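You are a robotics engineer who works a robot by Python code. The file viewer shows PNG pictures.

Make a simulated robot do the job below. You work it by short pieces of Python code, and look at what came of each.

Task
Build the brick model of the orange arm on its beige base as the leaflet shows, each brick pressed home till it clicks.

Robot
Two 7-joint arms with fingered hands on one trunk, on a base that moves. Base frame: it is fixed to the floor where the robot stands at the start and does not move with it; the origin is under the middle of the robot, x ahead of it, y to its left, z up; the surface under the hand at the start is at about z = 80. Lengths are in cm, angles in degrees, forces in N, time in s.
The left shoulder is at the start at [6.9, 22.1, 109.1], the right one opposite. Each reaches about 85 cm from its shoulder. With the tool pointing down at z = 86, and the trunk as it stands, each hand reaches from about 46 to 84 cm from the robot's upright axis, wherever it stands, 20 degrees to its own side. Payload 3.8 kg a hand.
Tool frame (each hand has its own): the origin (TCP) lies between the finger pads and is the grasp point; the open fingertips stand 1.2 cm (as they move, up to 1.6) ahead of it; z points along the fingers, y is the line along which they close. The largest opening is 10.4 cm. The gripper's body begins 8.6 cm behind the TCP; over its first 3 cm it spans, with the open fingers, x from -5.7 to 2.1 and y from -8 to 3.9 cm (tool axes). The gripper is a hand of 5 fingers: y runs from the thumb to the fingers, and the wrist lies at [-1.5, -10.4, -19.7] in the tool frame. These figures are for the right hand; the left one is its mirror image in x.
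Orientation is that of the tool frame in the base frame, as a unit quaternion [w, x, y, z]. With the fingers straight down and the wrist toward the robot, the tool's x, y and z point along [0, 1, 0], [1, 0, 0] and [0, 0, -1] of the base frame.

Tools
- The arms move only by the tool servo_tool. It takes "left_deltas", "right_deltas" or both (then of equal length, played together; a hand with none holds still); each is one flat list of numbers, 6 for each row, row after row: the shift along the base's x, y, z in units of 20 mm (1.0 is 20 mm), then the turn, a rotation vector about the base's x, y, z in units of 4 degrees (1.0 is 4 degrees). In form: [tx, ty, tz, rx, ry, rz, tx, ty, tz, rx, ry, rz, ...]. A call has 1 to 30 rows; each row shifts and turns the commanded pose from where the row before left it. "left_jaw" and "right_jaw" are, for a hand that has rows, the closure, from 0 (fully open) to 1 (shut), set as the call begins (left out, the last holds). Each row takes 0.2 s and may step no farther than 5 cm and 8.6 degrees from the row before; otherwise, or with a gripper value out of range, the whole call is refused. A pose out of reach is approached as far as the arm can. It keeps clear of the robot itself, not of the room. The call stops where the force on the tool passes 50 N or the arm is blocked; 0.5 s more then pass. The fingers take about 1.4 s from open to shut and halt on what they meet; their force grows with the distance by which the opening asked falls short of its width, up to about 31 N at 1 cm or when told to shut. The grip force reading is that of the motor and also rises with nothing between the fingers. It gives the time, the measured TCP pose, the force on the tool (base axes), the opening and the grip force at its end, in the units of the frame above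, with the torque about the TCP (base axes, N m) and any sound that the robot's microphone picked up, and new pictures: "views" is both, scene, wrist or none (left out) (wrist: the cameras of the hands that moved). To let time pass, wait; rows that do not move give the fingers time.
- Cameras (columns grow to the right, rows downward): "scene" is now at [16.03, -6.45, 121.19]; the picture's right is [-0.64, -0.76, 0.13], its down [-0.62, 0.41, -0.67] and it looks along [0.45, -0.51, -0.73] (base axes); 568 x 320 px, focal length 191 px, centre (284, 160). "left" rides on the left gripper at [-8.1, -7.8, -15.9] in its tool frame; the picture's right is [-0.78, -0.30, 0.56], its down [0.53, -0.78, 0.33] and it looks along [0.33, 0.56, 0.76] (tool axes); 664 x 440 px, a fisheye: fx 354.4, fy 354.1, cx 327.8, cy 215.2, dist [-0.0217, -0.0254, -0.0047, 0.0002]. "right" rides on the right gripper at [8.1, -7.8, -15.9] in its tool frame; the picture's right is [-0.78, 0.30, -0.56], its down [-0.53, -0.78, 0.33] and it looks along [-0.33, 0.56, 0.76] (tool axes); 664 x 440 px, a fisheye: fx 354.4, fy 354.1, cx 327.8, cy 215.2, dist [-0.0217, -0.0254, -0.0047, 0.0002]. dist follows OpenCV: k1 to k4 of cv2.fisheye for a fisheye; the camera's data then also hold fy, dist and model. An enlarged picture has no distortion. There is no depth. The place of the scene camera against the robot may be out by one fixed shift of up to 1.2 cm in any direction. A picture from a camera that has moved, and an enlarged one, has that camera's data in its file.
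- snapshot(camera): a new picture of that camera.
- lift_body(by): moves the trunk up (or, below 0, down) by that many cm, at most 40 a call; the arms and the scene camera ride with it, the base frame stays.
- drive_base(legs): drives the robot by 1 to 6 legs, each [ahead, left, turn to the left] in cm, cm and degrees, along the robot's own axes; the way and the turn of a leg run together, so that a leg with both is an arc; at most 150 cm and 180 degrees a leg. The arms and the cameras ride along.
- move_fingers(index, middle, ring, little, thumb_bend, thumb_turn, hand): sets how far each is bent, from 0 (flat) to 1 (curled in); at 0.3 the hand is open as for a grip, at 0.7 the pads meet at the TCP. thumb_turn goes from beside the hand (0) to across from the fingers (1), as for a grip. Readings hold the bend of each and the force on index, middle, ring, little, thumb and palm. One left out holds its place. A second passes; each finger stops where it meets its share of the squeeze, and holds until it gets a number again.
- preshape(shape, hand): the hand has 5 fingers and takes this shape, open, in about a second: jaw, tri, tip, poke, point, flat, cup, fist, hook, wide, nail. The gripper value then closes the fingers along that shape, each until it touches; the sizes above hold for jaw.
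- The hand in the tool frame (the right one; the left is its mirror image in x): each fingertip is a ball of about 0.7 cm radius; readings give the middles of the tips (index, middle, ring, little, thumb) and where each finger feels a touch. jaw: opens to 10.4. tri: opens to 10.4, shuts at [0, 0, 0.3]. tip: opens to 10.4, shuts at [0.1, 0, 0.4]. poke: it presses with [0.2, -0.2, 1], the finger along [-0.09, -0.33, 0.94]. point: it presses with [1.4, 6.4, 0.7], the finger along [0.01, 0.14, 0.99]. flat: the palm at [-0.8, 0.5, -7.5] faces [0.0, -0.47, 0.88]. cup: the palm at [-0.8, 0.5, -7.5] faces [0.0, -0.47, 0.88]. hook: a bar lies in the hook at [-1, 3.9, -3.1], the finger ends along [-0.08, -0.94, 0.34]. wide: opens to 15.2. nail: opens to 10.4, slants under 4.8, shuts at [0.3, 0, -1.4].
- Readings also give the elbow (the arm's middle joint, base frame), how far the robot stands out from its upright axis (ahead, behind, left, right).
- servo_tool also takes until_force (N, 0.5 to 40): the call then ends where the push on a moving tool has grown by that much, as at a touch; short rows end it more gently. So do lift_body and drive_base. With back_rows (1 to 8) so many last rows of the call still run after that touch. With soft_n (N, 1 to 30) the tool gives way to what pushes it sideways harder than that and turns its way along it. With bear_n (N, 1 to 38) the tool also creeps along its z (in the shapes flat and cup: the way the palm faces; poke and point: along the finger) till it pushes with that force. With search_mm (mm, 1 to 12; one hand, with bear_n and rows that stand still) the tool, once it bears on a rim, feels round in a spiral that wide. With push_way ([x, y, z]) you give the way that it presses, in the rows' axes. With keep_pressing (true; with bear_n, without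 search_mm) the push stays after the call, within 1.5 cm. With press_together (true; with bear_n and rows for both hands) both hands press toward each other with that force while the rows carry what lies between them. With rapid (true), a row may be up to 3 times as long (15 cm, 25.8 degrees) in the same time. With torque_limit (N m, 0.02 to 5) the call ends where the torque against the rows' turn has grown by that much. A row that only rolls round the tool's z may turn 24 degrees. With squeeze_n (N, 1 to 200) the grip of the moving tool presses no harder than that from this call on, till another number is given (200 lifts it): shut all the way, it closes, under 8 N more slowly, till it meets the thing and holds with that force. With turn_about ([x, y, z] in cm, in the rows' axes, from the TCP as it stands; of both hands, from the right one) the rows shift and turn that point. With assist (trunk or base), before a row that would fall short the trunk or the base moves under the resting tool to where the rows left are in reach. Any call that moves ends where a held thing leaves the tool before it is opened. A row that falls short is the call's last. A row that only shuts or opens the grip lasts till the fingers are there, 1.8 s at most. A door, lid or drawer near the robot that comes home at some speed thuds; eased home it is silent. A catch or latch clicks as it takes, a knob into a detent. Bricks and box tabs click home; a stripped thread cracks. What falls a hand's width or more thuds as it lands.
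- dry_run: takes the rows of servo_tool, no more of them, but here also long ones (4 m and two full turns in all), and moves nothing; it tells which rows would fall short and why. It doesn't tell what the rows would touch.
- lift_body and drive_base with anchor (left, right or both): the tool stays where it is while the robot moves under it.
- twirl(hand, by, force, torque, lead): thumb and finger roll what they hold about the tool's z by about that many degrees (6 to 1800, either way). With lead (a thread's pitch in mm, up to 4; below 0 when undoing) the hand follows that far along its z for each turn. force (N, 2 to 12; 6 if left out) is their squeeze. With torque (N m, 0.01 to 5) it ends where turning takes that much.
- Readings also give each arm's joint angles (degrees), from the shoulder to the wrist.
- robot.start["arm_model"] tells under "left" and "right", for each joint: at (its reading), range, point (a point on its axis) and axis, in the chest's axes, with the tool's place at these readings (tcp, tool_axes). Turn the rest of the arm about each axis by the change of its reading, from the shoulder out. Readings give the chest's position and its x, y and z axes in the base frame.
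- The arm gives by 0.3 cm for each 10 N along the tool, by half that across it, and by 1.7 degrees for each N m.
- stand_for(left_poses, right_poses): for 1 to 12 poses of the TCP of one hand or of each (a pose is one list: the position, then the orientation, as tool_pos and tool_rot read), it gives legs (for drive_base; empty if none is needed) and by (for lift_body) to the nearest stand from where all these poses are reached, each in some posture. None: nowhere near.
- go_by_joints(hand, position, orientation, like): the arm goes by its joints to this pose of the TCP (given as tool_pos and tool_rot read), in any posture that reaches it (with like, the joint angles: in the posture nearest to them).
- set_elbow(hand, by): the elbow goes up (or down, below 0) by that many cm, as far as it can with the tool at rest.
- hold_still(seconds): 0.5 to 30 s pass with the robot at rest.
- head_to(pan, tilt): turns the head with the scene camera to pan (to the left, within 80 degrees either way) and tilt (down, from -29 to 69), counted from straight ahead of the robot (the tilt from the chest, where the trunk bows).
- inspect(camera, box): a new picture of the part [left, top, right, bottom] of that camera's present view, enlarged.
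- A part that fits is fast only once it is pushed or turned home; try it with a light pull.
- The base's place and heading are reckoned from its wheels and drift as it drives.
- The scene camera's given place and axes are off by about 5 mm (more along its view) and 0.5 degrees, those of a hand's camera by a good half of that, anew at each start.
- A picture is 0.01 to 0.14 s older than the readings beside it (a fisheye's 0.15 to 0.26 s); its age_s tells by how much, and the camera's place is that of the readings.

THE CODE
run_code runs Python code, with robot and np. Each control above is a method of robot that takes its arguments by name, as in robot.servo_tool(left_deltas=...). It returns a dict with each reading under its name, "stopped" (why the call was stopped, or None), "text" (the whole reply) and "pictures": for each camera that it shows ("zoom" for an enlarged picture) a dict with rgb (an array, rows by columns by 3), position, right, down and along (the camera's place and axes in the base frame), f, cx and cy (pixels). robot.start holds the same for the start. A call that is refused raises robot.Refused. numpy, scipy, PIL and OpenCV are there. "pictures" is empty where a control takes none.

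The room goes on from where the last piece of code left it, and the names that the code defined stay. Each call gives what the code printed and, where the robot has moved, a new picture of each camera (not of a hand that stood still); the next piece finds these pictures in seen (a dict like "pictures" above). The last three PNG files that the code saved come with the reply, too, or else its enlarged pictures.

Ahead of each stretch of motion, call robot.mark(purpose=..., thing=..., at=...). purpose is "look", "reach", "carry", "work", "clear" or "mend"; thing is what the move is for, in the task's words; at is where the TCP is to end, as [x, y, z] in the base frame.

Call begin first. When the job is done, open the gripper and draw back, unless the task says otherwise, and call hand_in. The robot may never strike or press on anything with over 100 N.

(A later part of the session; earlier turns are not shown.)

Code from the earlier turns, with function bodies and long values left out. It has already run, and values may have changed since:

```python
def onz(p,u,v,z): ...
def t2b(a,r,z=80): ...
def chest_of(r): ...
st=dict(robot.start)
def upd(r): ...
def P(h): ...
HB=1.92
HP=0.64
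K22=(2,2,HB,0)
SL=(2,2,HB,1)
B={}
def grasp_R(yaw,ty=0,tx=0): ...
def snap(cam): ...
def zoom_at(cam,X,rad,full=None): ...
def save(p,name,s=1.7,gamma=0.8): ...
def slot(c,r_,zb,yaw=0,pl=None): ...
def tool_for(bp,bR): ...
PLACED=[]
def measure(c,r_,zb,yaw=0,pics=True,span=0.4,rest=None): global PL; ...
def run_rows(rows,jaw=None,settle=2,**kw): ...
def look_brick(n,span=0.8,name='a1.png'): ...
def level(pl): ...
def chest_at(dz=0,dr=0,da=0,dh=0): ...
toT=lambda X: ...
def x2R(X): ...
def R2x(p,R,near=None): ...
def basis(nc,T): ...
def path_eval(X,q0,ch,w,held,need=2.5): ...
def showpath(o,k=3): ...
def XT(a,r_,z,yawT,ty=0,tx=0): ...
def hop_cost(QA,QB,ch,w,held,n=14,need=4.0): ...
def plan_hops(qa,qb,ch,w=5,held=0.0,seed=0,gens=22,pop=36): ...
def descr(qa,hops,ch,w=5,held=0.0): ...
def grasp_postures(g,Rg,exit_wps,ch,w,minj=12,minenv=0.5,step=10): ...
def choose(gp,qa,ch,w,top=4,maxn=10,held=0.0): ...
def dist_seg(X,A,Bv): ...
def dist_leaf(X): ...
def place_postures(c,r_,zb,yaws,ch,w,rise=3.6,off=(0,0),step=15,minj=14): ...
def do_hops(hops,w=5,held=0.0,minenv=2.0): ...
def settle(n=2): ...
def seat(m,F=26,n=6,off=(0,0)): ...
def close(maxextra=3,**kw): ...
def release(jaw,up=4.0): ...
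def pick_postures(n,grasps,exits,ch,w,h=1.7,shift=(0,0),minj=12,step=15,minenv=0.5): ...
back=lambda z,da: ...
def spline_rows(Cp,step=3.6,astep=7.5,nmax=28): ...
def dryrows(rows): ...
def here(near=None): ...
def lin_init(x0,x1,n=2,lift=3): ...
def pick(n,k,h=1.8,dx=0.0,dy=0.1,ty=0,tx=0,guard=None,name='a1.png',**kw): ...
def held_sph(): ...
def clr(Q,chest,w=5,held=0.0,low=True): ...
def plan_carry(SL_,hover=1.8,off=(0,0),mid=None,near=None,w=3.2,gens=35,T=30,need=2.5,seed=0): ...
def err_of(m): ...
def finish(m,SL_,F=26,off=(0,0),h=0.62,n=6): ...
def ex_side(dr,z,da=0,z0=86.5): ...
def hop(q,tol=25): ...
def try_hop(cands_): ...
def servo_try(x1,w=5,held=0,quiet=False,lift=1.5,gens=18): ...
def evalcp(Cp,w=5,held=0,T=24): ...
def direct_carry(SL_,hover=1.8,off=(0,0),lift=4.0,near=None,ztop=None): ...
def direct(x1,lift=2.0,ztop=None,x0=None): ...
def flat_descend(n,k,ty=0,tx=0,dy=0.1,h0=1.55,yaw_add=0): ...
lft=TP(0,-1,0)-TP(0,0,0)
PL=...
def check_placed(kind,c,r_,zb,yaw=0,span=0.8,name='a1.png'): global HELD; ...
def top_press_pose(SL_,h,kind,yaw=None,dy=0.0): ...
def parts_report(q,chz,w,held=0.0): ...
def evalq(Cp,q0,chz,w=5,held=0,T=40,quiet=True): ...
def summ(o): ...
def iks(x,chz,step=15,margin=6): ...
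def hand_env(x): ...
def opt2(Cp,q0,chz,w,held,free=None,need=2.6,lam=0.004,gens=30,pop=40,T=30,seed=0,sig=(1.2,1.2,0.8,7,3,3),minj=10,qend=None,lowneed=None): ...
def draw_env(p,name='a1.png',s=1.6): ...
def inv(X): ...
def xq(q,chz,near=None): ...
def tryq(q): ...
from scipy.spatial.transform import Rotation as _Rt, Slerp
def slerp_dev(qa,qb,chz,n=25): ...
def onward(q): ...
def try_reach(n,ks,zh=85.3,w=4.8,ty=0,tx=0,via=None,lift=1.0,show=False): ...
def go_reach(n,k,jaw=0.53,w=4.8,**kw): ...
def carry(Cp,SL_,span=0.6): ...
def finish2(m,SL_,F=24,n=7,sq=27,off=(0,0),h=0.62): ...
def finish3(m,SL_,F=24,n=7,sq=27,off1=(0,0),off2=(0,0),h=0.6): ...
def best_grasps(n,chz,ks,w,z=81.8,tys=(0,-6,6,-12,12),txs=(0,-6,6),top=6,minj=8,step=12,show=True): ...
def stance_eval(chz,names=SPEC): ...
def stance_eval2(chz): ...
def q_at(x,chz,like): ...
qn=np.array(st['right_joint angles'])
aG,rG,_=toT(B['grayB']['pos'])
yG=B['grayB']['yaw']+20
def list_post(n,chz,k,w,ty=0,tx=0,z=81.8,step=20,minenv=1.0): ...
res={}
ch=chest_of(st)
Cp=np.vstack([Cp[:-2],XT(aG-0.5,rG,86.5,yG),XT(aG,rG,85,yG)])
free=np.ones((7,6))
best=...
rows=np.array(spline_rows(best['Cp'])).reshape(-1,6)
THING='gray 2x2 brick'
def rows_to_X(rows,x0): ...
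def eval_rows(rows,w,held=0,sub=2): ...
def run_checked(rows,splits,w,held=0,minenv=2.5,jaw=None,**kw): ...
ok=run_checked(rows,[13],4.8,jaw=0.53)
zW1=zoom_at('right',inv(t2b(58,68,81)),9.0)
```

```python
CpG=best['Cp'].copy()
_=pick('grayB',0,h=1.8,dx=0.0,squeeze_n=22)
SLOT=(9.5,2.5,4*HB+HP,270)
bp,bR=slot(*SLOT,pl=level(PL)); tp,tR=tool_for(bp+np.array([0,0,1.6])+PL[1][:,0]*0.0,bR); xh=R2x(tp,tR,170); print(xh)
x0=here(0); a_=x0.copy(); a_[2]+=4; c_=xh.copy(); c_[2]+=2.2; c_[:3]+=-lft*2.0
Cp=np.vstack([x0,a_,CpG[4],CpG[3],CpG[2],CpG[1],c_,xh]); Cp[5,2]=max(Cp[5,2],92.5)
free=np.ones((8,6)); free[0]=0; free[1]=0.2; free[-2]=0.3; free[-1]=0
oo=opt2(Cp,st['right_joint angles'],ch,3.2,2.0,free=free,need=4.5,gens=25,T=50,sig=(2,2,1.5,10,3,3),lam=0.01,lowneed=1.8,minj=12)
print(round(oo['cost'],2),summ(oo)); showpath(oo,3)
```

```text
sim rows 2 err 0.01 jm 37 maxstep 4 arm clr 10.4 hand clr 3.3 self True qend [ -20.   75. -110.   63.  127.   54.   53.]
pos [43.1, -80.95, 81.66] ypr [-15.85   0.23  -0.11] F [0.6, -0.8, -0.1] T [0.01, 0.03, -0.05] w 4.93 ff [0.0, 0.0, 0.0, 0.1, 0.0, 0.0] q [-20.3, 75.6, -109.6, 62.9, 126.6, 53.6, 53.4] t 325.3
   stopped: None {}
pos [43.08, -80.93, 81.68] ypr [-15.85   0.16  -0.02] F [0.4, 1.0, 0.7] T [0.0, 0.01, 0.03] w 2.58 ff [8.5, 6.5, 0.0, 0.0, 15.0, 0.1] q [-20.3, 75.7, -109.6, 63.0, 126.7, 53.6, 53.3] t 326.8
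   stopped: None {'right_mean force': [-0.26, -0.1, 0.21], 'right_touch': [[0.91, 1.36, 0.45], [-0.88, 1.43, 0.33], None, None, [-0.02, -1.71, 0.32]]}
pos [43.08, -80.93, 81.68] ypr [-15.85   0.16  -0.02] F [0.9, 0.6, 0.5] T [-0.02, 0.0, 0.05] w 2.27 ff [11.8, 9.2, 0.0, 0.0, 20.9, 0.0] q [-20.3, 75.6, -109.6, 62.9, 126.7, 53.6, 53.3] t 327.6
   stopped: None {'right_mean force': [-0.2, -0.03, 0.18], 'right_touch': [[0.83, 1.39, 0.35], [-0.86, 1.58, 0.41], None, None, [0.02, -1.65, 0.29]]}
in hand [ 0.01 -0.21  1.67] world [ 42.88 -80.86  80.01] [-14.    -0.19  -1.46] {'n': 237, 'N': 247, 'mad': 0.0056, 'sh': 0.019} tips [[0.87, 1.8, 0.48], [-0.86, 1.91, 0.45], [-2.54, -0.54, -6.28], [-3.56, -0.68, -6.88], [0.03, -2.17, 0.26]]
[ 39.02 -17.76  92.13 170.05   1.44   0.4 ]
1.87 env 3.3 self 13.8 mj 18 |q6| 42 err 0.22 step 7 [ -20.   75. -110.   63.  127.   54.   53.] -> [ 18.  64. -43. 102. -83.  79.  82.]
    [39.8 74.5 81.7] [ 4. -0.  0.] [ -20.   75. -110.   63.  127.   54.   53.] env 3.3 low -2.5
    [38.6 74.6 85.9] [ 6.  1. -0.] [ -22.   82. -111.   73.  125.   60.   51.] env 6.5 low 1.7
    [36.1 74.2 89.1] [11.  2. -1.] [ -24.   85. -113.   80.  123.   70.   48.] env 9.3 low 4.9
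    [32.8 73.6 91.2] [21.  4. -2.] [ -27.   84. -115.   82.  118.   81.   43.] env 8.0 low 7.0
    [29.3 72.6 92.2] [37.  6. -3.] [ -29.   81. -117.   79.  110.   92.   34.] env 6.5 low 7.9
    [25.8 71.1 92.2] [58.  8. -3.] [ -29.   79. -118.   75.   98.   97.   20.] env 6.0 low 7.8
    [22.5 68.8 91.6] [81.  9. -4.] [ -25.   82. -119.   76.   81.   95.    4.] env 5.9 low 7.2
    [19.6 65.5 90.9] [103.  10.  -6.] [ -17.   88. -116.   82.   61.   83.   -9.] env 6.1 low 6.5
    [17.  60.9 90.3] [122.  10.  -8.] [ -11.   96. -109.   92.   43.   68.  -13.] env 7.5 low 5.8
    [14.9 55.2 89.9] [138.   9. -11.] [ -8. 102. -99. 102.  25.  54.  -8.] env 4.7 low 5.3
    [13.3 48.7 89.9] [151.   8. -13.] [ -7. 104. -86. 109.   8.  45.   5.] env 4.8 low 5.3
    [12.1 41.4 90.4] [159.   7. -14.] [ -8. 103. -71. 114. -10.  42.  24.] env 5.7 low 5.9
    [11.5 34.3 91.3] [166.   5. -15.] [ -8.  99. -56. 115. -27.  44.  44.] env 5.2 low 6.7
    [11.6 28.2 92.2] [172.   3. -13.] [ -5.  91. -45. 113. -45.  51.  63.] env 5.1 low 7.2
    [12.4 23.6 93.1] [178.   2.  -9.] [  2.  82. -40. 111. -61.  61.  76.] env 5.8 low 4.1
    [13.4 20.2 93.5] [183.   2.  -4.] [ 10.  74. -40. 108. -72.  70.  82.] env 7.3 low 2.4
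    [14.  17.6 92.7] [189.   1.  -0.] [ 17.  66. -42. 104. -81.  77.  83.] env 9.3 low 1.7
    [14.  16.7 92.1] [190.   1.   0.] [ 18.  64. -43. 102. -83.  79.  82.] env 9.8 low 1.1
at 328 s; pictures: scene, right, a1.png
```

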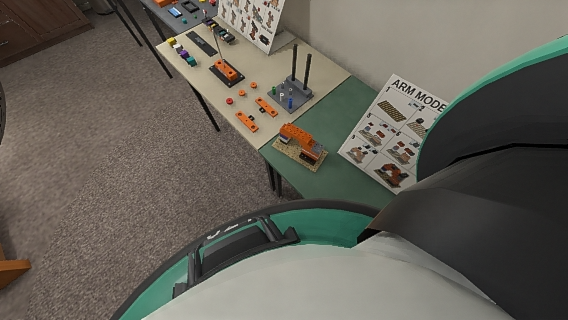

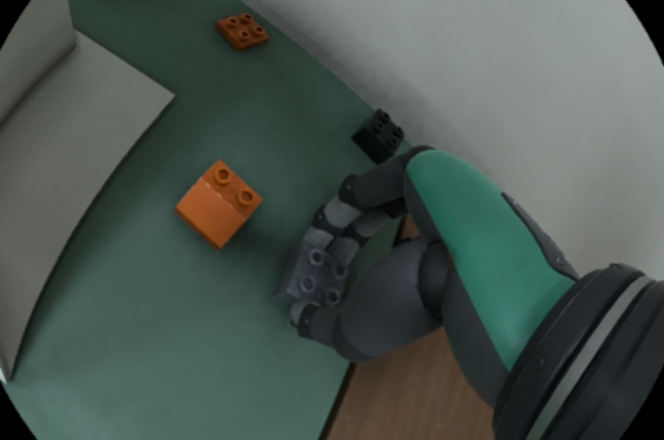

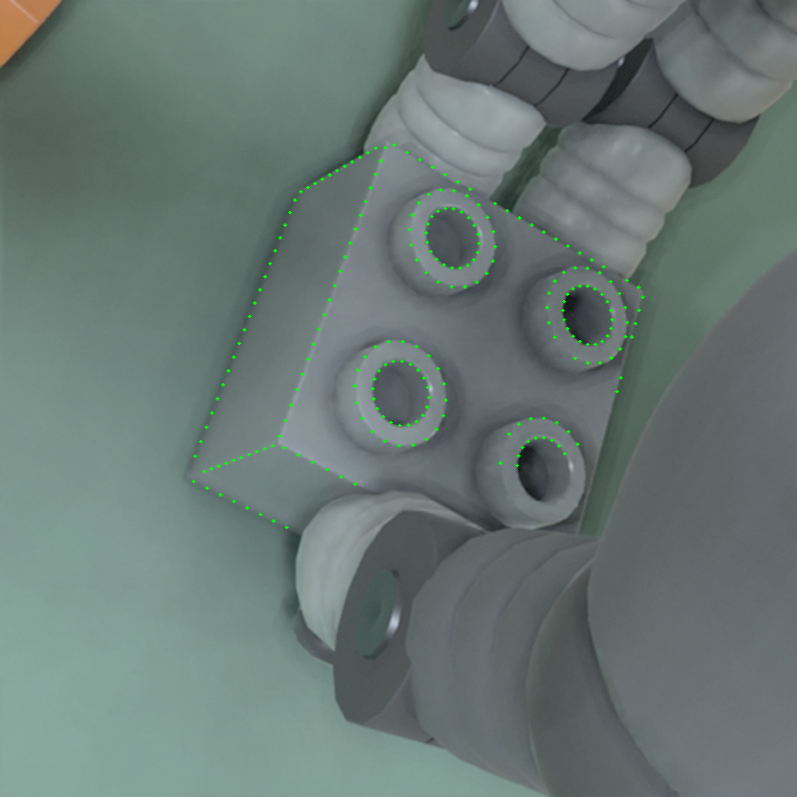

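```python
rows=np.array(spline_rows(oo['Cp'])).reshape(-1,6); print(len(rows)); dryrows(rows)
robot.mark(purpose='carry',thing=THING,at=[float(v) for v in xh[:3]-np.array([0,0,1.6])])
ok=run_checked(rows,[len(rows)//2],3.2,held=2.0)
if ok: m=measure(*SLOT,span=0.6)
```

```text
33
17 rows: every row is in reach
   rest: env 3.3 self 13.8 mj 18 |q6| 42 err 0.23 step 6 [ -20.   75. -110.   62.  127.   54.   53.] -> [ 19.  64. -44. 102. -82.  78.  82.]
pos [27.2, -64.9, 91.05] ypr [83.02 -6.22  9.59] F [-0.3, -0.2, 0.0] T [-0.01, 0.01, 0.0] w 2.27 ff [11.6, 9.4, 0.0, 0.0, 21.0, 0.0] q [-16.3, 90.3, -116.1, 84.5, 59.9, 82.2, -9.5] t 331.3
   stopped: None {'right_touch': [[0.9, 1.38, 0.44], [-0.93, 1.51, 0.39], None, None, [0.0, -1.74, 0.3]]}
   rest: env 4.8 self 13.7 mj 31 |q6| 42 err 0.25 step 6 [ -17.   89. -116.   83.   60.   83.   -9.] -> [ 18.  64. -42. 102. -83.  79.  82.]
pos [39.04, -17.38, 92.2] ypr [169.62   0.44   1.26] F [0.0, 0.0, 0.1] T [-0.02, -0.01, 0.01] w 2.23 ff [11.6, 9.3, 0.1, 0.0, 21.0, 0.0] q [19.5, 64.7, -44.5, 102.8, -81.8, 77.7, 82.7] t 335.3
   stopped: None {'right_mean force': [0.16, 0.02, -0.46], 'right_touch': [[0.78, 1.43, 0.33], [-0.81, 1.47, 0.4], None, None, [0.01, -1.74, 0.27]]}
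held {'n': 245, 'N': 252, 'mad': 0.0048, 'sh': 0.029} in hand [ 0.12 -0.27  1.86] shift [ 0.1  -0.06  0.2 ] [-0.09  0.94  0.52] | plate [ 40.05 -11.54  79.86] [-98.24   0.13   0.04] {'n': 1196, 'N': 1410, 'mad': 0.0079, 'sh': 0.022} 0.31
ERROR plate axes [-0.33  0.12  1.54] ypr [-0.41 -0.48  0.94]
at 335 s; pictures: scene, right, a1.png
```

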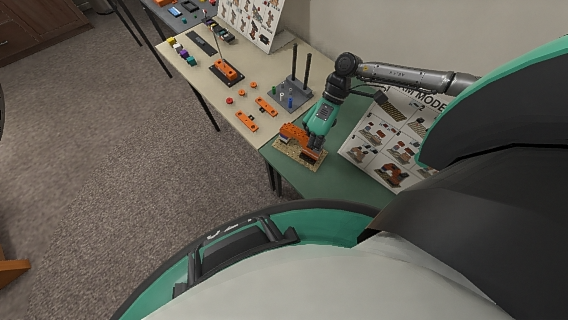

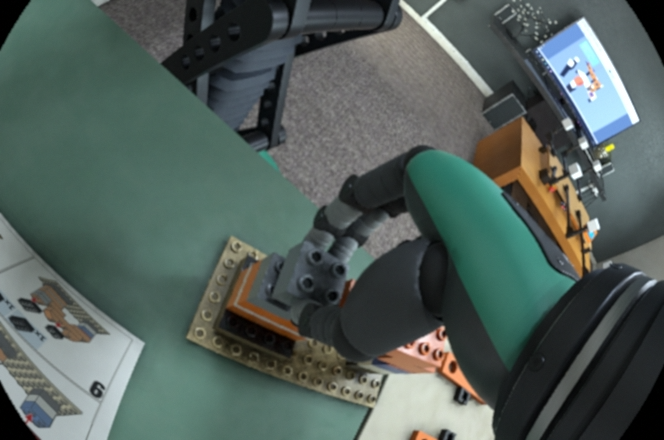

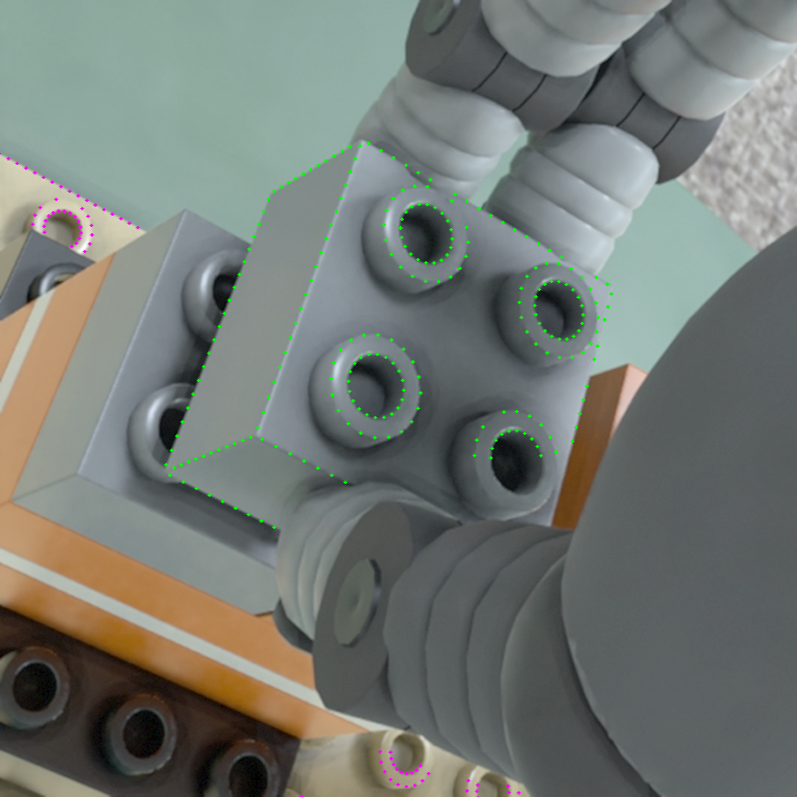

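```python
m,clicked=finish3(m,SLOT); print(clicked)
```

```text
pos [39.01, -17.85, 91.08] ypr [170.02  -0.52   0.61] F [0.9, 0.1, 0.0] T [0.02, 0.03, -0.03] w 2.23 ff [11.8, 9.3, 0.0, 0.0, 21.0, 0.0] q [18.5, 64.3, -44.7, 101.2, -81.2, 77.0, 80.0] t 336.2
   stopped: None {'right_mean force': [0.22, 0.05, -0.38], 'right_touch': [[0.79, 1.47, 0.31], [-0.76, 1.48, 0.42], None, None, [0.03, -1.73, 0.35]]}
held {'n': 235, 'N': 240, 'mad': 0.0051, 'sh': 0.03} in hand [-0.06 -0.2   1.71] shift [-0.17  0.06 -0.15] [ 0.18 -0.08  0.24] | plate [ 40.09 -11.51  79.89] [-98.16   0.05  -0.02] {'n': 1213, 'N': 1391, 'mad': 0.0067, 'sh': 0.023} 0.38
ERROR plate axes [-0.01  0.01  0.51] ypr [ 0.09  0.04 -0.01]
pos [39.06, -17.88, 91.05] ypr [170.02  -0.52   0.61] F [-0.2, 0.3, 0.8] T [0.0, -0.01, -0.02] w 2.23 ff [11.9, 9.2, 0.0, 0.0, 21.3, 0.0] q [18.5, 64.2, -44.8, 101.0, -81.3, 77.0, 79.9] t 336.7
   stopped: None {'right_touch': [[0.8, 1.39, 0.39], [-0.75, 1.52, 0.42], None, None, [0.01, -1.71, 0.28]]}
pos [38.99, -17.82, 90.48] ypr [170.02  -0.69   0.47] F [-0.2, -1.8, 21.6] T [-0.06, -0.06, -0.03] w 2.28 ff [15.6, 14.5, 0.1, 0.0, 30.1, 0.0] q [18.5, 63.3, -45.1, 99.8, -81.6, 76.9, 79.2] t 338.5
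   stopped: None {'right_mean force': [1.27, -2.3, 16.04], 'right_touch': [[0.91, 1.37, 0.38], [-0.84, 1.39, 0.35], None, None, [-0.04, -1.72, 0.23]], 'heard': 'click'}
held {'n': 233, 'N': 241, 'mad': 0.0052, 'sh': 0.03} in hand [ 0.04 -0.24  1.52] shift [ 0.09 -0.03 -0.2 ] [-0.22 -0.06  0.41] | plate [ 40.1  -11.6   80.05] [-98.2   -0.07  -0.26] {'n': 1204, 'N': 1377, 'mad': 0.0067, 'sh': 0.023} 0.3
ERROR plate axes [-0.02 -0.03 -0.06] ypr [-0.08 -0.1  -0.01]
True
at 338 s; pictures: scene, right, a1.png
```

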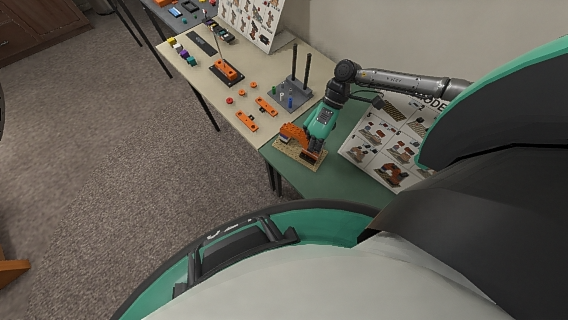

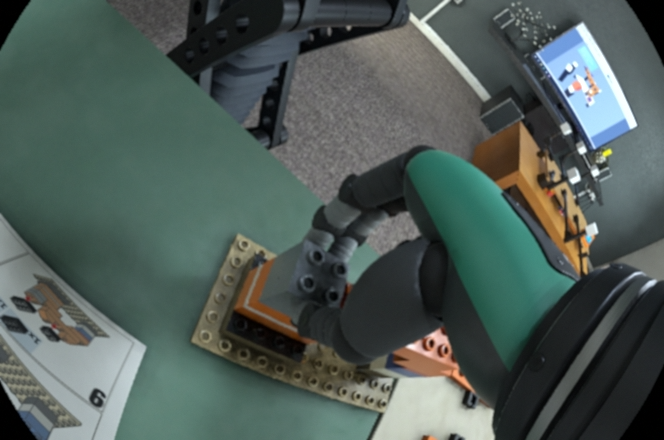

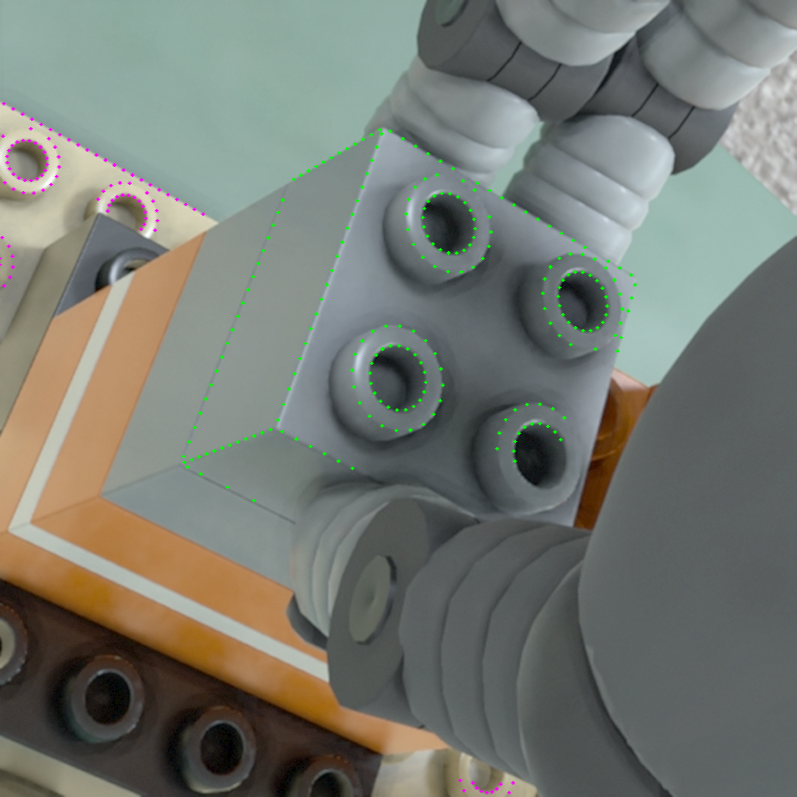

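```python
PLACED.append((K22,9.5,2.5,4*HB+HP,270))
_=release(0.53,up=3.0)
print(SL)
x0=here(180); qn=np.array(st['right_joint angles']); ch=chest_of(st)
aB,rB,_=toT(B['slopeB']['pos']); yB=B['slopeB']['yaw']+20-90
res={}
for dz in (0,-3,-6):
  for ty in (0,-6):
    chz=chest_at(dz); q0=q_at(x0,chz,qn)
    Cp=np.array([x0,XT(11,30,92,172,3,-10),XT(13,54,89,142,6,-8),XT(20,69,90,105,4,-3),XT(aB-5,rB+2,88,yB+2,ty),XT(aB-0.3,rB,85,yB,ty),XT(aB,rB,81.5,yB,ty)])
    free=np.ones((7,6)); free[0]=0; free[-2:]=0
    oo=opt2(Cp,q0,chz,4.8,0,free=free,need=4.5,gens=20,T=45,sig=(2,2,1.5,10,3,3),lam=0.01,lowneed=1.8,minj=12); res[dz,ty]=oo
    print(dz,ty,round(oo['cost'],2),summ(oo))
```

```text
pos [38.96, -17.84, 93.36] ypr [170.02  -0.82   0.8 ] F [-1.1, 0.9, -0.6] T [0.03, -0.02, -0.02] w 4.9 ff [0.0, 0.1, 0.0, 0.0, 0.1, 0.0] q [19.1, 66.3, -43.6, 104.1, -79.4, 78.1, 81.9] t 339.9
   stopped: None {}
(2, 2, 1.92, 1)
0 0 11.47 env 3.9 self 14.7 mj 7 |q6| 38 err 2.79 step 22 [ 15.  65. -39. 103. -81.  79.  81.] -> [ -20.   67. -123.   27.   94.   85.   26.]
0 -6 6.16 env 4.3 self 13.0 mj -1 |q6| 38 err 0.26 step 12 [ 15.  65. -39. 103. -81.  79.  81.] -> [ -30.   53. -120.    9.  101.   81.   33.]
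-3 0 5.33 env 4.3 self 13.4 mj -0 |q6| 40 err 0.31 step 12 [ 20.  71. -43. 108. -76.  78.  83.] -> [ -31.   56. -129.   10.  107.   87.   39.]
-3 -6 2.83 env 4.2 self 13.0 mj 11 |q6| 41 err 0.27 step 7 [ 20.  71. -43. 108. -76.  78.  83.] -> [ -20.   66. -127.   33.  100.   85.   22.]
-6 0 3.07 env 4.2 self 12.2 mj 9 |q6| 42 err 0.37 step 8 [ 17.  73. -36. 112. -74.  80.  86.] -> [ -20.   68. -131.   32.   98.   90.   29.]
-6 -6 3.43 env 4.2 self 12.1 mj 8 |q6| 43 err 0.37 step 7 [ 17.  73. -36. 112. -74.  80.  86.] -> [ -16.   73. -129.   44.   97.   87.   19.]
at 340 s; pictures: scene, right
```

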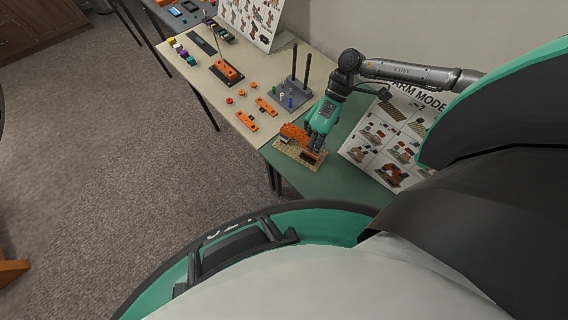

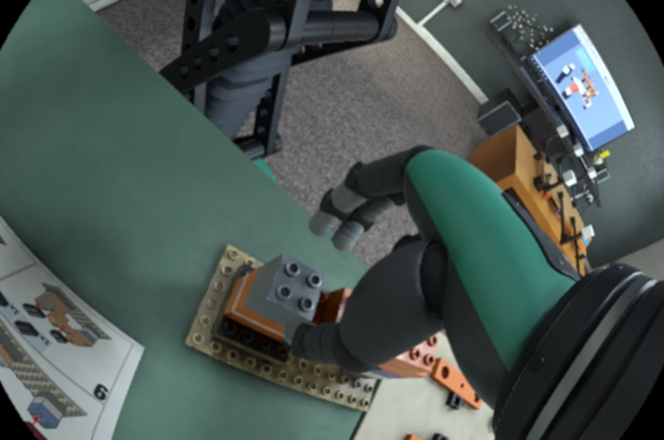

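```python
THING='orange slope brick'
robot.mark(purpose='reach',thing=THING,at=[float(v) for v in B['slopeB']['pos']+np.array([0,0,1.5])])
r=robot.lift_body(by=-6,anchor='right'); upd(r); print(r['stopped'],P('right'),st['right_joint angles'],st['chest position'])
ch=chest_of(st); qn=np.array(st['right_joint angles'])
Cp=res[-6,0]['Cp'].copy(); Cp[0]=here(180); Cp=np.vstack([Cp[:-2],XT(aB-0.7,rB+0.3,86.5,yB),XT(aB,rB,85,yB)])
free=np.ones((7,6)); free[0]=0; free[-2:]=0
best=None
for sd_ in range(2):
    oo=opt2(Cp,qn,ch,4.8,0,free=free,need=4.5,gens=25,T=45,sig=(1.5,1.5,1.2,8,3,3),lam=0.01,lowneed=1.8,seed=sd_,minj=12)
    print(round(oo['cost'],2),summ(oo))
    if best is None or oo['cost']<best['cost']: best=oo
showpath(best,3)
rows=np.array(spline_rows(best['Cp'])).reshape(-1,6); print(len(rows)); dryrows(rows)
```

```text
None [ 39.01 -17.84  93.41] [21.2, 72.6, -39.4, 111.9, -74.0, 80.5, 86.6] [-0.96, -25.59, 129.19]
0.75 env 4.2 self 11.4 mj 10 |q6| 41 err 0.26 step 8 [ 21.  72. -40. 111. -74.  81.  86.] -> [ -13.   79. -129.   47.   89.   90.   24.]
0.72 env 4.2 self 11.6 mj 10 |q6| 41 err 0.26 step 8 [ 21.  72. -40. 111. -74.  81.  86.] -> [ -13.   79. -129.   47.   89.   90.   24.]
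    [14.  16.8 93.4] [190.   1.  -1.] [ 21.  72. -40. 111. -74.  81.  86.] env 9.2 low 1.3
    [11.5 27.8 90.6] [192.   5. -10.] [  5.  88. -43. 118. -61.  69.  71.] env 5.5 low 4.3
    [10.4 37.6 88.7] [189.   7. -14.] [ -4. 101. -54. 123. -49.  54.  54.] env 4.9 low 4.5
    [10.7 46.1 87.7] [181.   9. -13.] [ -5. 109. -71. 123. -35.  44.  34.] env 5.2 low 3.4
    [11.8 53.3 87.2] [170.   9. -11.] [ -1. 111. -90. 118. -17.  41.  11.] env 5.6 low 3.0
    [13.6 59.3 87.1] [156.   9.  -8.] [   5.  109. -109.  109.    3.   46.   -7.] env 4.6 low 3.1
    [16.2 64.3 87.4] [142.   8.  -6.] [   9.  105. -124.   97.   22.   58.  -17.] env 5.5 low 3.5
    [19.4 68.1 87.9] [128.   7.  -4.] [   5.   97. -133.   85.   41.   73.  -21.] env 5.7 low 4.1
    [23.3 71.1 88.5] [116.   6.  -2.] [  -5.   88. -136.   73.   59.   88.  -16.] env 4.8 low 4.8
    [27.5 73.  89.1] [106.   5.  -1.] [ -14.   81. -136.   61.   74.   99.   -6.] env 5.6 low 5.5
    [31.5 73.9 89.4] [99.  3. -1.] [ -23.   76. -135.   50.   86.  104.    6.] env 5.4 low 5.8
    [34.9 73.5 89.3] [93.  2. -1.] [ -27.   74. -133.   43.   94.  104.   16.] env 5.8 low 5.7
    [37.2 72.  88.5] [89.  1. -0.] [ -24.   75. -132.   43.   95.  101.   21.] env 5.5 low 4.9
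    [38.7 70.  87.3] [86.  1. -0.] [ -18.   78. -131.   46.   91.   95.   22.] env 4.4 low 3.6
    [39.5 68.3 85.9] [84.  0. -0.] [ -13.   80. -129.   48.   89.   91.   23.] env 4.3 low 2.3
    [40.  67.8 85. ] [84.  0.  0.] [ -13.   79. -129.   47.   89.   90.   24.] env 4.8 low 1.4
26
26 rows: every row is in reach
at 342 s; pictures: scene, left
```

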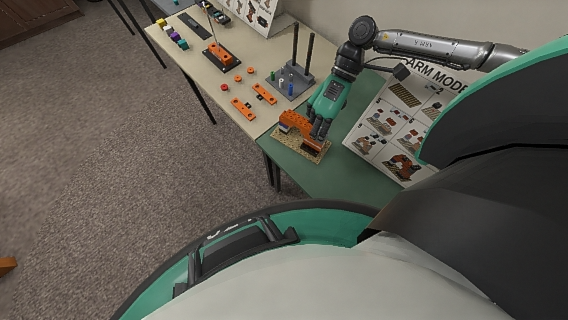

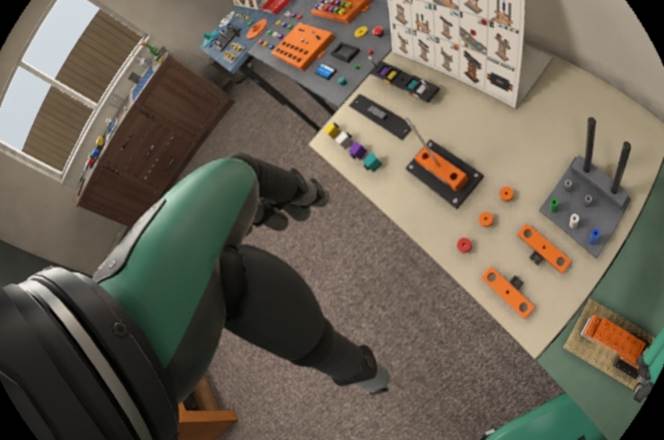

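```python
import cv2
def hand_ray(tcp,yaw,u,v,ty=0,tx=0):
    R=grasp_R(yaw,ty,tx); c=np.array(tcp)+R@np.array([8.1,-7.8,-15.9])
    K=np.array([[354.4,0,327.8],[0,354.1,215.2],[0,0,1]]); D=np.array([-0.0217,-0.0254,-0.0047,0.0002])
    xy=cv2.fisheye.undistortPoints(np.array([[[u,v]]],float),K,D)[0,0]
    d=R@(xy[0]*np.array([-0.78,0.30,-0.56])+xy[1]*np.array([-0.53,-0.78,0.33])+np.array([-0.33,0.56,0.76]))
    return c,d/np.linalg.norm(d)
for nm,args in (('disc t277',([24.25,-72.26,85.07],-155.92,240,38)),('disc t293',([27.31,-58.14,84.87],-126,343,12)),('disc t175',([38.8,-19.25,87.7],-98.48,461,22)),('card',([27.31,-58.14,84.87],-126,500,70))):
    c,d=hand_ray(*args); X=c+d*(80.5-c[2])/d[2]; print(nm,toT(X).round(1))
z=zoom_at('right',inv(t2b(25,100,90)),25); save(z,'a1.png',s=1.2)
```

```text
disc t277 [15.7 95.1 80.5]
disc t293 [14.7 94.2 80.5]
disc t175 [ 14.3 108.4  80.5]
card [-31.4 121.   80.5]
at 342 s; pictures: a1.png
```

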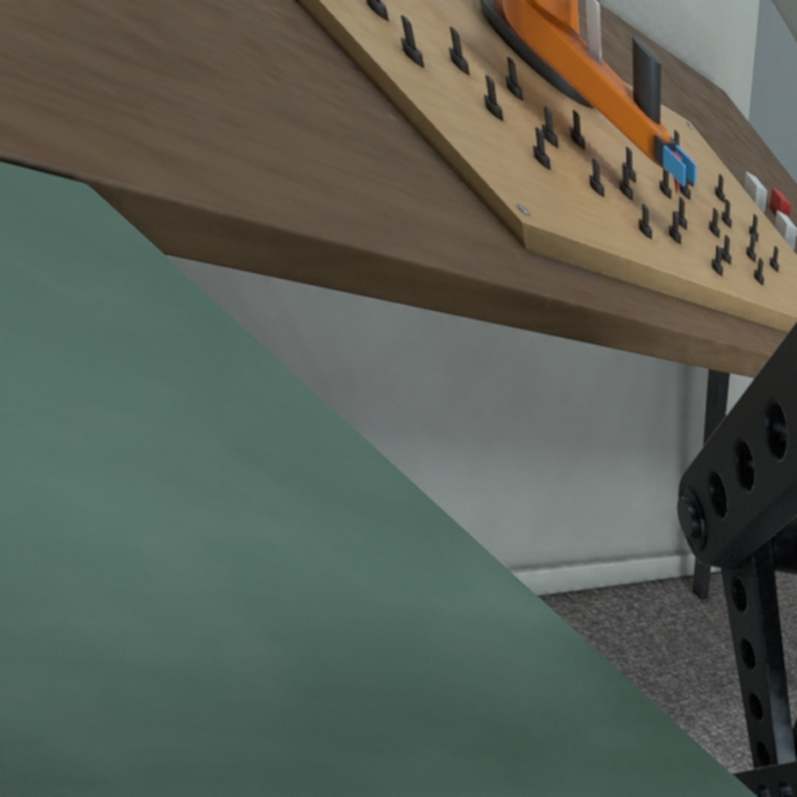

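```python
CpB=best['Cp'].copy()
ok=run_checked(rows,[12],4.8,jaw=0.53)
if ok: _=look_brick('slopeB',span=1.0)
```

```text
rest: env 4.2 self 11.6 mj 10 |q6| 41 err 0.19 step 6 [ 21.  72. -40. 111. -74.  81.  86.] -> [ -12.   79. -130.   47.   89.   90.   24.]
pos [24.08, -52.89, 87.12] ypr [145.3  -10.17   9.24] F [0.0, -0.2, 0.6] T [-0.02, 0.04, -0.02] w 4.87 ff [0.1, 0.0, 0.0, 0.1, 0.1, 0.0] q [1.7, 111.4, -96.2, 117.2, -13.4, 41.0, 6.9] t 344.6
   stopped: None {}
   rest: env 4.3 self 17.0 mj 10 |q6| 42 err 0.19 step 6 [  2. 111. -96. 116. -13.  42.   7.] -> [ -14.   78. -129.   45.   90.   90.   25.]
pos [45.55, -74.68, 85.01] ypr [63.51  0.11 -0.03] F [0.0, 0.6, 0.0] T [-0.01, -0.01, -0.01] w 4.87 ff [0.1, 0.0, 0.0, 0.0, 0.0, 0.0] q [-21.7, 81.4, -114.9, 49.0, 83.2, 87.2, 23.4] t 347.9
   stopped: None {'right_mean force': [-0.12, 0.03, -0.04]}
slopeB [ 45.69 -74.78  79.94] moved [ 0.09 -0.06  0.13] yaw 153.54 was 153.62 {'n': 169, 'N': 169, 'mad': 0.0044, 'sh': 0.022, 's': 0.69}
at 348 s; pictures: scene, right, a1.png
```

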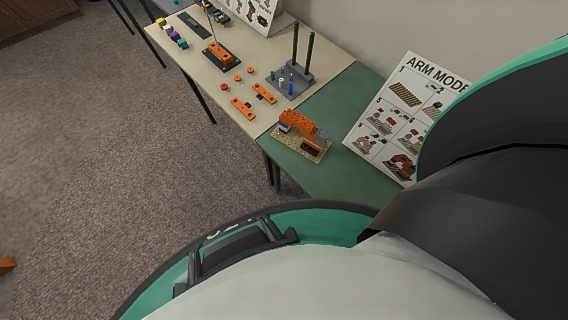

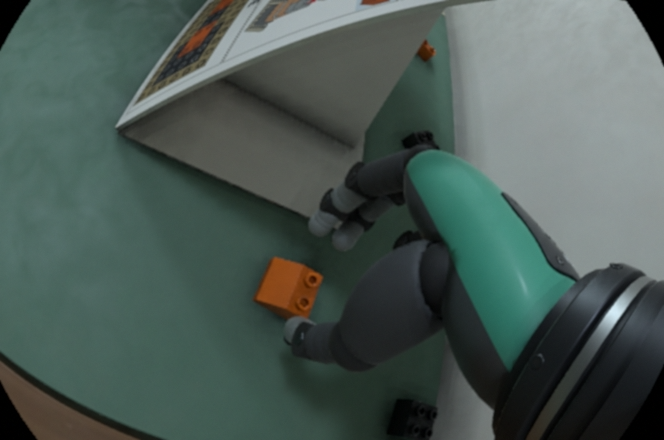

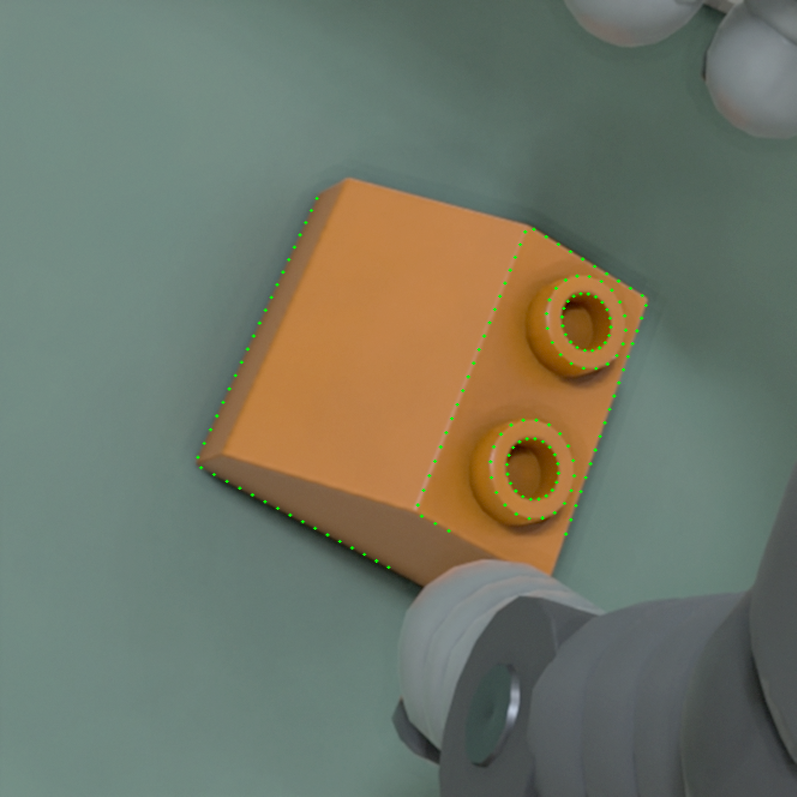

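```python
p=snap('right')
for uv in ((122,131),(220,176),(305,213)): print(toT(onz(p,uv[0],uv[1],80.1)).round(1))
Rg=grasp_R(B['slopeB']['yaw']-90); g=B['slopeB']['pos']+Rg@np.array([-0.35,0.1,0])
print('finger outer', toT(g+Rg@np.array([0.87,3.1+0.9,0])).round(1), toT(g+Rg@np.array([-0.87,3.1+0.9,0])).round(1))
```

```text
[25.7 63.  80.1]
[33.3 62.4 80.1]
[40.  61.7 80.1]
finger outer [40.  63.7 79.9] [41.7 63.9 79.9]
at 348 s; pictures: none, as the robot has not moved
```

```python
_=pick('slopeB',3,h=1.55,dx=-0.32,squeeze_n=22)
SLOT=(6.5,2.5,5*HB+HP,0)
bp,bR=slot(*SLOT,pl=level(PL)); tp,tR=tool_for(bp+np.array([0,0,1.6]),bR); xh=R2x(tp,tR,170); print(xh)
x0=here(60); a_=x0.copy(); a_[2]+=4; c_=xh.copy(); c_[2]+=2.2; c_[:3]+=-lft*2.0
Cp=np.vstack([x0,a_,CpB[4],CpB[3],CpB[2],CpB[1],c_,xh]); Cp[5,2]=94; Cp[4,2]+=2
free=np.ones((8,6)); free[0]=0; free[1]=0.2; free[-2]=0.3; free[-1]=0
oo=opt2(Cp,st['right_joint angles'],ch,3.2,2.0,free=free,need=4.3,gens=25,T=50,sig=(2,2,1.5,10,3,3),lam=0.01,lowneed=1.8,minj=12)
print(round(oo['cost'],2),summ(oo)); showpath(oo,3)
```

```text
sim rows 2 err 0.00 jm 28 maxstep 8 arm clr 5.5 hand clr 5.9 self True qend [ -24.   71. -115.   34.   87.   87.   29.]
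pos [46.02, -74.86, 81.47] ypr [63.51  0.11 -0.03] F [-0.5, -0.1, -0.3] T [0.0, 0.01, 0.0] w 4.87 ff [0.0, 0.0, 0.0, 0.0, 0.0, 0.0] q [-23.3, 73.4, -113.8, 37.4, 85.4, 85.8, 27.7] t 349.0
   stopped: None {}
pos [46.18, -74.84, 81.47] ypr [63.51  0.11 -0.03] F [-0.4, 0.2, 1.6] T [0.0, 0.01, 0.0] w 2.39 ff [10.7, 10.0, 0.0, 0.0, 20.7, 0.0] q [-23.7, 73.0, -113.8, 36.5, 85.6, 86.0, 28.2] t 351.6
   stopped: None {'right_mean force': [0.07, 0.16, 0.18], 'right_touch': [[0.78, 1.41, 0.44], [-0.89, 1.38, 0.28], None, None, [0.0, -1.8, 0.36]]}
in hand [ 0.19 -0.39  1.59] world [ 45.83 -75.1   79.88] [153.85  -0.08   0.05] {'n': 114, 'N': 117, 'mad': 0.0038, 'sh': 0.016} tips [[0.8, 1.81, 0.37], [-0.84, 1.82, 0.32], [-2.51, -0.53, -6.49], [-3.6, -0.6, -7.05], [-0.03, -2.19, 0.27]]
[ 39.51 -12.93  94.12 171.47  -0.11   0.06]
0.17 env 4.6 self 12.2 mj 11 |q6| 43 err 0.15 step 6 [ -25.   71. -114.   33.   87.   86.   29.] -> [-55. 136.  15. 105. -18.  49.  55.]
    [40.5 67.7 81.5] [84. -0.  0.] [ -25.   71. -114.   33.   87.   86.   29.] env 5.5 low -2.6
    [40.2 68.8 85.8] [84.  0.  0.] [ -26.   79. -115.   44.   86.   90.   26.] env 5.1 low 1.8
    [38.6 70.9 88.7] [86.  1.  0.] [ -30.   80. -116.   46.   87.   96.   23.] env 4.8 low 4.7
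    [35.8 72.8 90.3] [91.  2. -0.] [ -34.   79. -117.   47.   86.  101.   17.] env 5.8 low 6.2
    [31.8 73.5 90.7] [97.  4. -0.] [ -33.   81. -118.   53.   80.  101.    7.] env 5.6 low 6.6
    [27.2 72.8 90.2] [106.   5.  -1.] [ -29.   85. -117.   64.   69.   97.   -6.] env 5.8 low 6.1
    [22.5 70.7 89.4] [117.   7.  -3.] [ -25.   91. -115.   76.   56.   87.  -17.] env 5.4 low 5.2
    [18.3 67.4 88.8] [129.   8.  -5.] [ -21.   98. -109.   89.   43.   74.  -23.] env 6.7 low 4.5
    [15.  63.1 88.6] [143.   9.  -8.] [ -19.  105. -101.  101.   29.   60.  -23.] env 5.4 low 4.2
    [12.6 57.8 88.8] [156.  10. -11.] [-20. 111. -89. 112.  14.  49. -14.] env 4.9 low 4.3
    [11.1 51.8 89.5] [168.  10. -14.] [-24. 115. -73. 121.  -0.  44.   0.] env 5.7 low 5.0
    [10.4 45.1 90.7] [177.   9. -16.] [-28. 119. -54. 125. -10.  44.  16.] env 6.5 low 6.1
    [10.3 38.  92. ] [184.   8. -16.] [-33. 122. -36. 126. -15.  47.  29.] env 6.3 low 7.4
    [10.7 30.7 93.5] [188.   6. -14.] [-37. 124. -19. 123. -16.  50.  39.] env 6.7 low 8.0
    [11.5 23.4 94.7] [190.   4. -10.] [-42. 128.  -4. 118. -16.  51.  47.] env 7.8 low 3.5
    [12.2 17.  95.3] [190.   1.  -5.] [-47. 132.   6. 112. -17.  50.  52.] env 10.7 low 2.2
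    [12.7 12.8 94.7] [191.   0.  -1.] [-53. 135.  14. 107. -18.  49.  55.] env 11.5 low 1.7
    [12.8 12.  94.1] [191.  -0.   0.] [-55. 136.  15. 105. -18.  49.  55.] env 11.3 low 1.1
at 352 s; pictures: scene, right, a1.png
```

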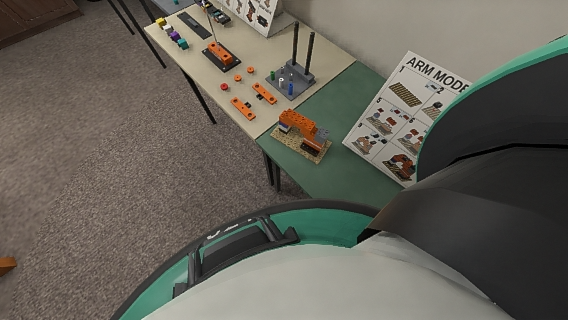

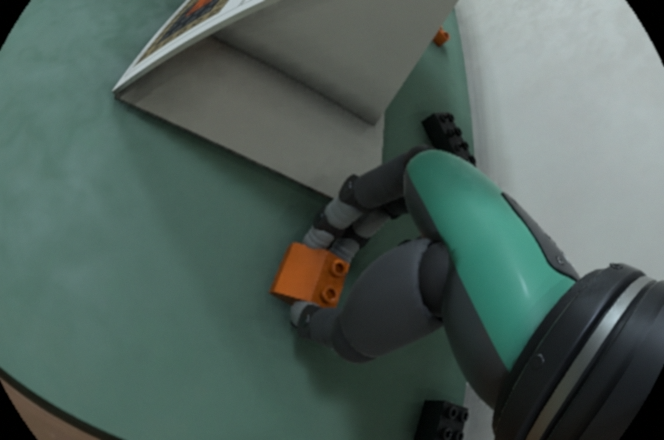

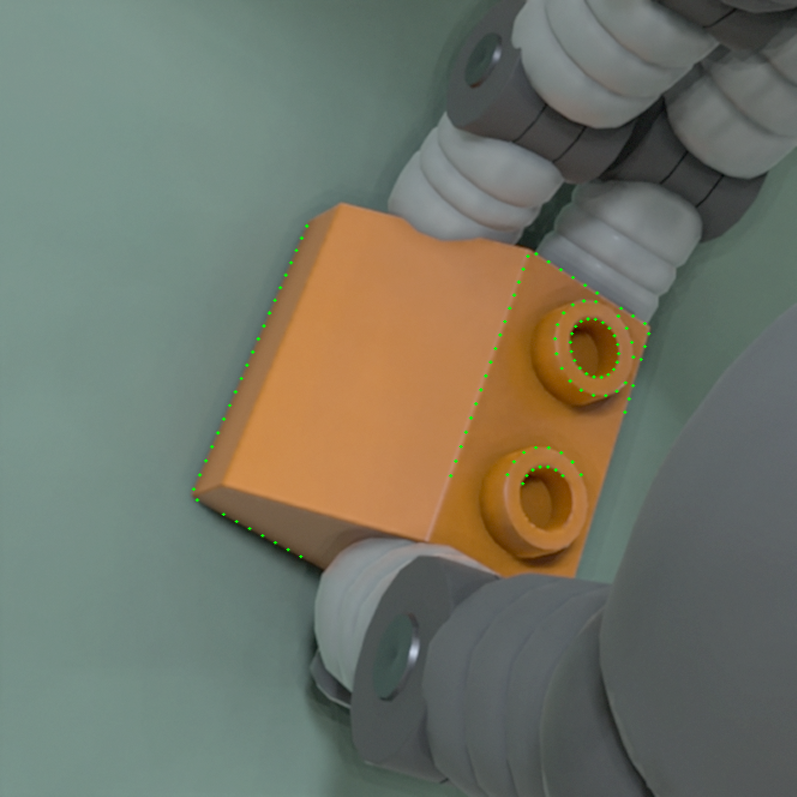

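```python
qe=q_at(xh,ch,[25,68,-45,105,-75,80,85]); print(qe)
cand=[]
for sd_ in range(3):
    o2=opt2(Cp,st['right_joint angles'],ch,3.2,2.0,free=free,need=4.3,gens=30,T=50,sig=(2,2,1.5,10,3,3),lam=0.01,lowneed=1.8,minj=12,qend=qe,seed=sd_); cand.append(o2)
    print(round(o2['cost'],2),summ(o2))
oo=min(cand,key=lambda o:o['cost']); showpath(oo,3)
```

```text
[ 33.08  63.43 -46.2  105.26 -77.63  84.89  89.07]
1.02 env 4.5 self 9.4 mj 12 |q6| 43 err 0.23 step 7 [ -25.   71. -114.   33.   87.   86.   29.] -> [ 23.  57. -32. 105. -84.  92.  90.]
1.03 env 4.4 self 9.7 mj 12 |q6| 45 err 0.21 step 7 [ -25.   71. -114.   33.   87.   86.   29.] -> [ 24.  58. -34. 105. -83.  91.  90.]
1.03 env 4.4 self 9.9 mj 12 |q6| 43 err 0.22 step 7 [ -25.   71. -114.   33.   87.   86.   29.] -> [ 23.  57. -32. 105. -84.  92.  90.]
    [40.5 67.7 81.5] [84. -0.  0.] [ -25.   71. -114.   33.   87.   86.   29.] env 5.5 low -2.6
    [39.8 69.  85.7] [83.  0.  0.] [ -26.   78. -115.   44.   86.   90.   25.] env 5.0 low 1.6
    [37.9 71.3 88.2] [86.  1. -0.] [ -31.   78. -116.   44.   88.   96.   22.] env 5.0 low 4.1
    [34.9 73.3 89.3] [93.  3. -1.] [ -35.   76. -117.   43.   87.  102.   16.] env 6.1 low 5.2
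    [30.5 74.2 89.4] [101.   4.  -2.] [ -34.   77. -118.   48.   79.  103.    4.] env 6.3 low 5.2
    [25.3 73.5 88.8] [112.   6.  -3.] [ -29.   81. -118.   60.   66.   98.  -10.] env 6.5 low 4.5
    [20.1 71.3 87.9] [124.   7.  -6.] [ -22.   87. -116.   74.   52.   86.  -22.] env 6.8 low 3.5
    [15.5 67.8 87. ] [137.   8.  -9.] [ -17.   94. -111.   87.   37.   71.  -27.] env 8.2 low 2.6
    [12.  63.1 86.5] [151.   9. -12.] [ -14.  101. -103.  100.   20.   56.  -22.] env 4.6 low 1.9
    [ 9.5 57.5 86.4] [164.  10. -16.] [-14. 105. -90. 111.   1.  45.  -7.] env 5.0 low 1.8
    [ 7.9 51.2 87.1] [175.   9. -19.] [-17. 107. -73. 119. -18.  43.  14.] env 6.3 low 2.4
    [ 7.3 44.4 88.5] [184.   8. -20.] [-18. 106. -57. 124. -32.  47.  33.] env 5.9 low 3.8
    [ 7.5 37.3 90.3] [189.   6. -20.] [-17. 103. -42. 124. -41.  55.  50.] env 6.1 low 5.7
    [ 8.5 30.  92.4] [192.   4. -17.] [-14.  93. -28. 122. -51.  66.  65.] env 6.6 low 7.7
    [10.1 22.9 94.2] [192.   2. -12.] [ -3.  77. -22. 118. -65.  80.  81.] env 8.0 low 3.2
    [11.7 16.8 95.2] [191.   0.  -5.] [ 12.  66. -26. 112. -75.  88.  88.] env 7.7 low 2.0
    [12.7 12.7 94.7] [191.  -0.  -1.] [ 21.  59. -30. 107. -82.  91.  91.] env 6.8 low 1.7
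    [12.8 12.  94.1] [191.  -0.   0.] [ 23.  57. -32. 105. -84.  92.  90.] env 6.8 low 1.1
at 352 s; pictures: none, as the robot has not moved
```

```python
rows=np.array(spline_rows(oo['Cp'])).reshape(-1,6); print(len(rows)); dryrows(rows)
robot.mark(purpose='carry',thing=THING,at=[float(v) for v in xh[:3]-np.array([0,0,1.6])])
ok=run_checked(rows,[int(len(rows)*0.58)],3.2,held=2.0)
if ok: m=measure(*SLOT,span=0.6)
```

```text
29
29 rows: every row is in reach
   rest: env 4.5 self 9.4 mj 12 |q6| 42 err 0.16 step 6 [ -25.   71. -114.   34.   87.   86.   29.] -> [ 22.  57. -31. 105. -84.  92.  90.]
pos [21.11, -49.01, 86.85] ypr [151.31 -17.87   9.6 ] F [0.3, 0.8, 0.4] T [0.04, -0.04, 0.0] w 2.29 ff [10.4, 10.7, 0.1, 0.1, 21.2, 0.0] q [-18.0, 107.9, -75.0, 119.6, -14.5, 42.2, 8.9] t 355.3
   stopped: None {'right_touch': [[0.78, 1.43, 0.4], [-0.96, 1.46, 0.38], None, None, [-0.04, -1.79, 0.28]]}
   rest: env 6.0 self 9.5 mj 22 |q6| 42 err 0.16 step 6 [-18. 107. -75. 119. -15.  42.   9.] -> [ 21.  57. -30. 106. -85.  93.  90.]
pos [39.37, -12.82, 94.14] ypr [171.49  -0.15   0.17] F [0.3, -0.2, 0.2] T [0.02, 0.0, 0.01] w 2.29 ff [10.6, 9.9, 0.1, 0.0, 20.7, 0.1] q [21.5, 56.3, -29.5, 106.6, -84.6, 93.6, 91.5] t 358.6
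   stopped: None {'right_mean force': [-0.06, 0.08, -0.01], 'right_touch': [[0.75, 1.41, 0.37], [-0.89, 1.38, 0.3], None, None, [-0.13, -1.78, 0.29]]}
held {'n': 120, 'N': 123, 'mad': 0.0048, 'sh': 0.02} in hand [ 0.25 -0.43  1.49] shift [ 0.05 -0.05 -0.1 ] [1.17 0.73 0.26] | plate [ 40.21 -11.51  80.07] [-98.1    0.04  -0.01] {'n': 1292, 'N': 1449, 'mad': 0.008, 'sh': 0.022} 0.28
ERROR plate axes [ 0.06 -0.22  1.7 ] ypr [1.09 0.42 0.06]
at 359 s; pictures: scene, right, a1.png
```

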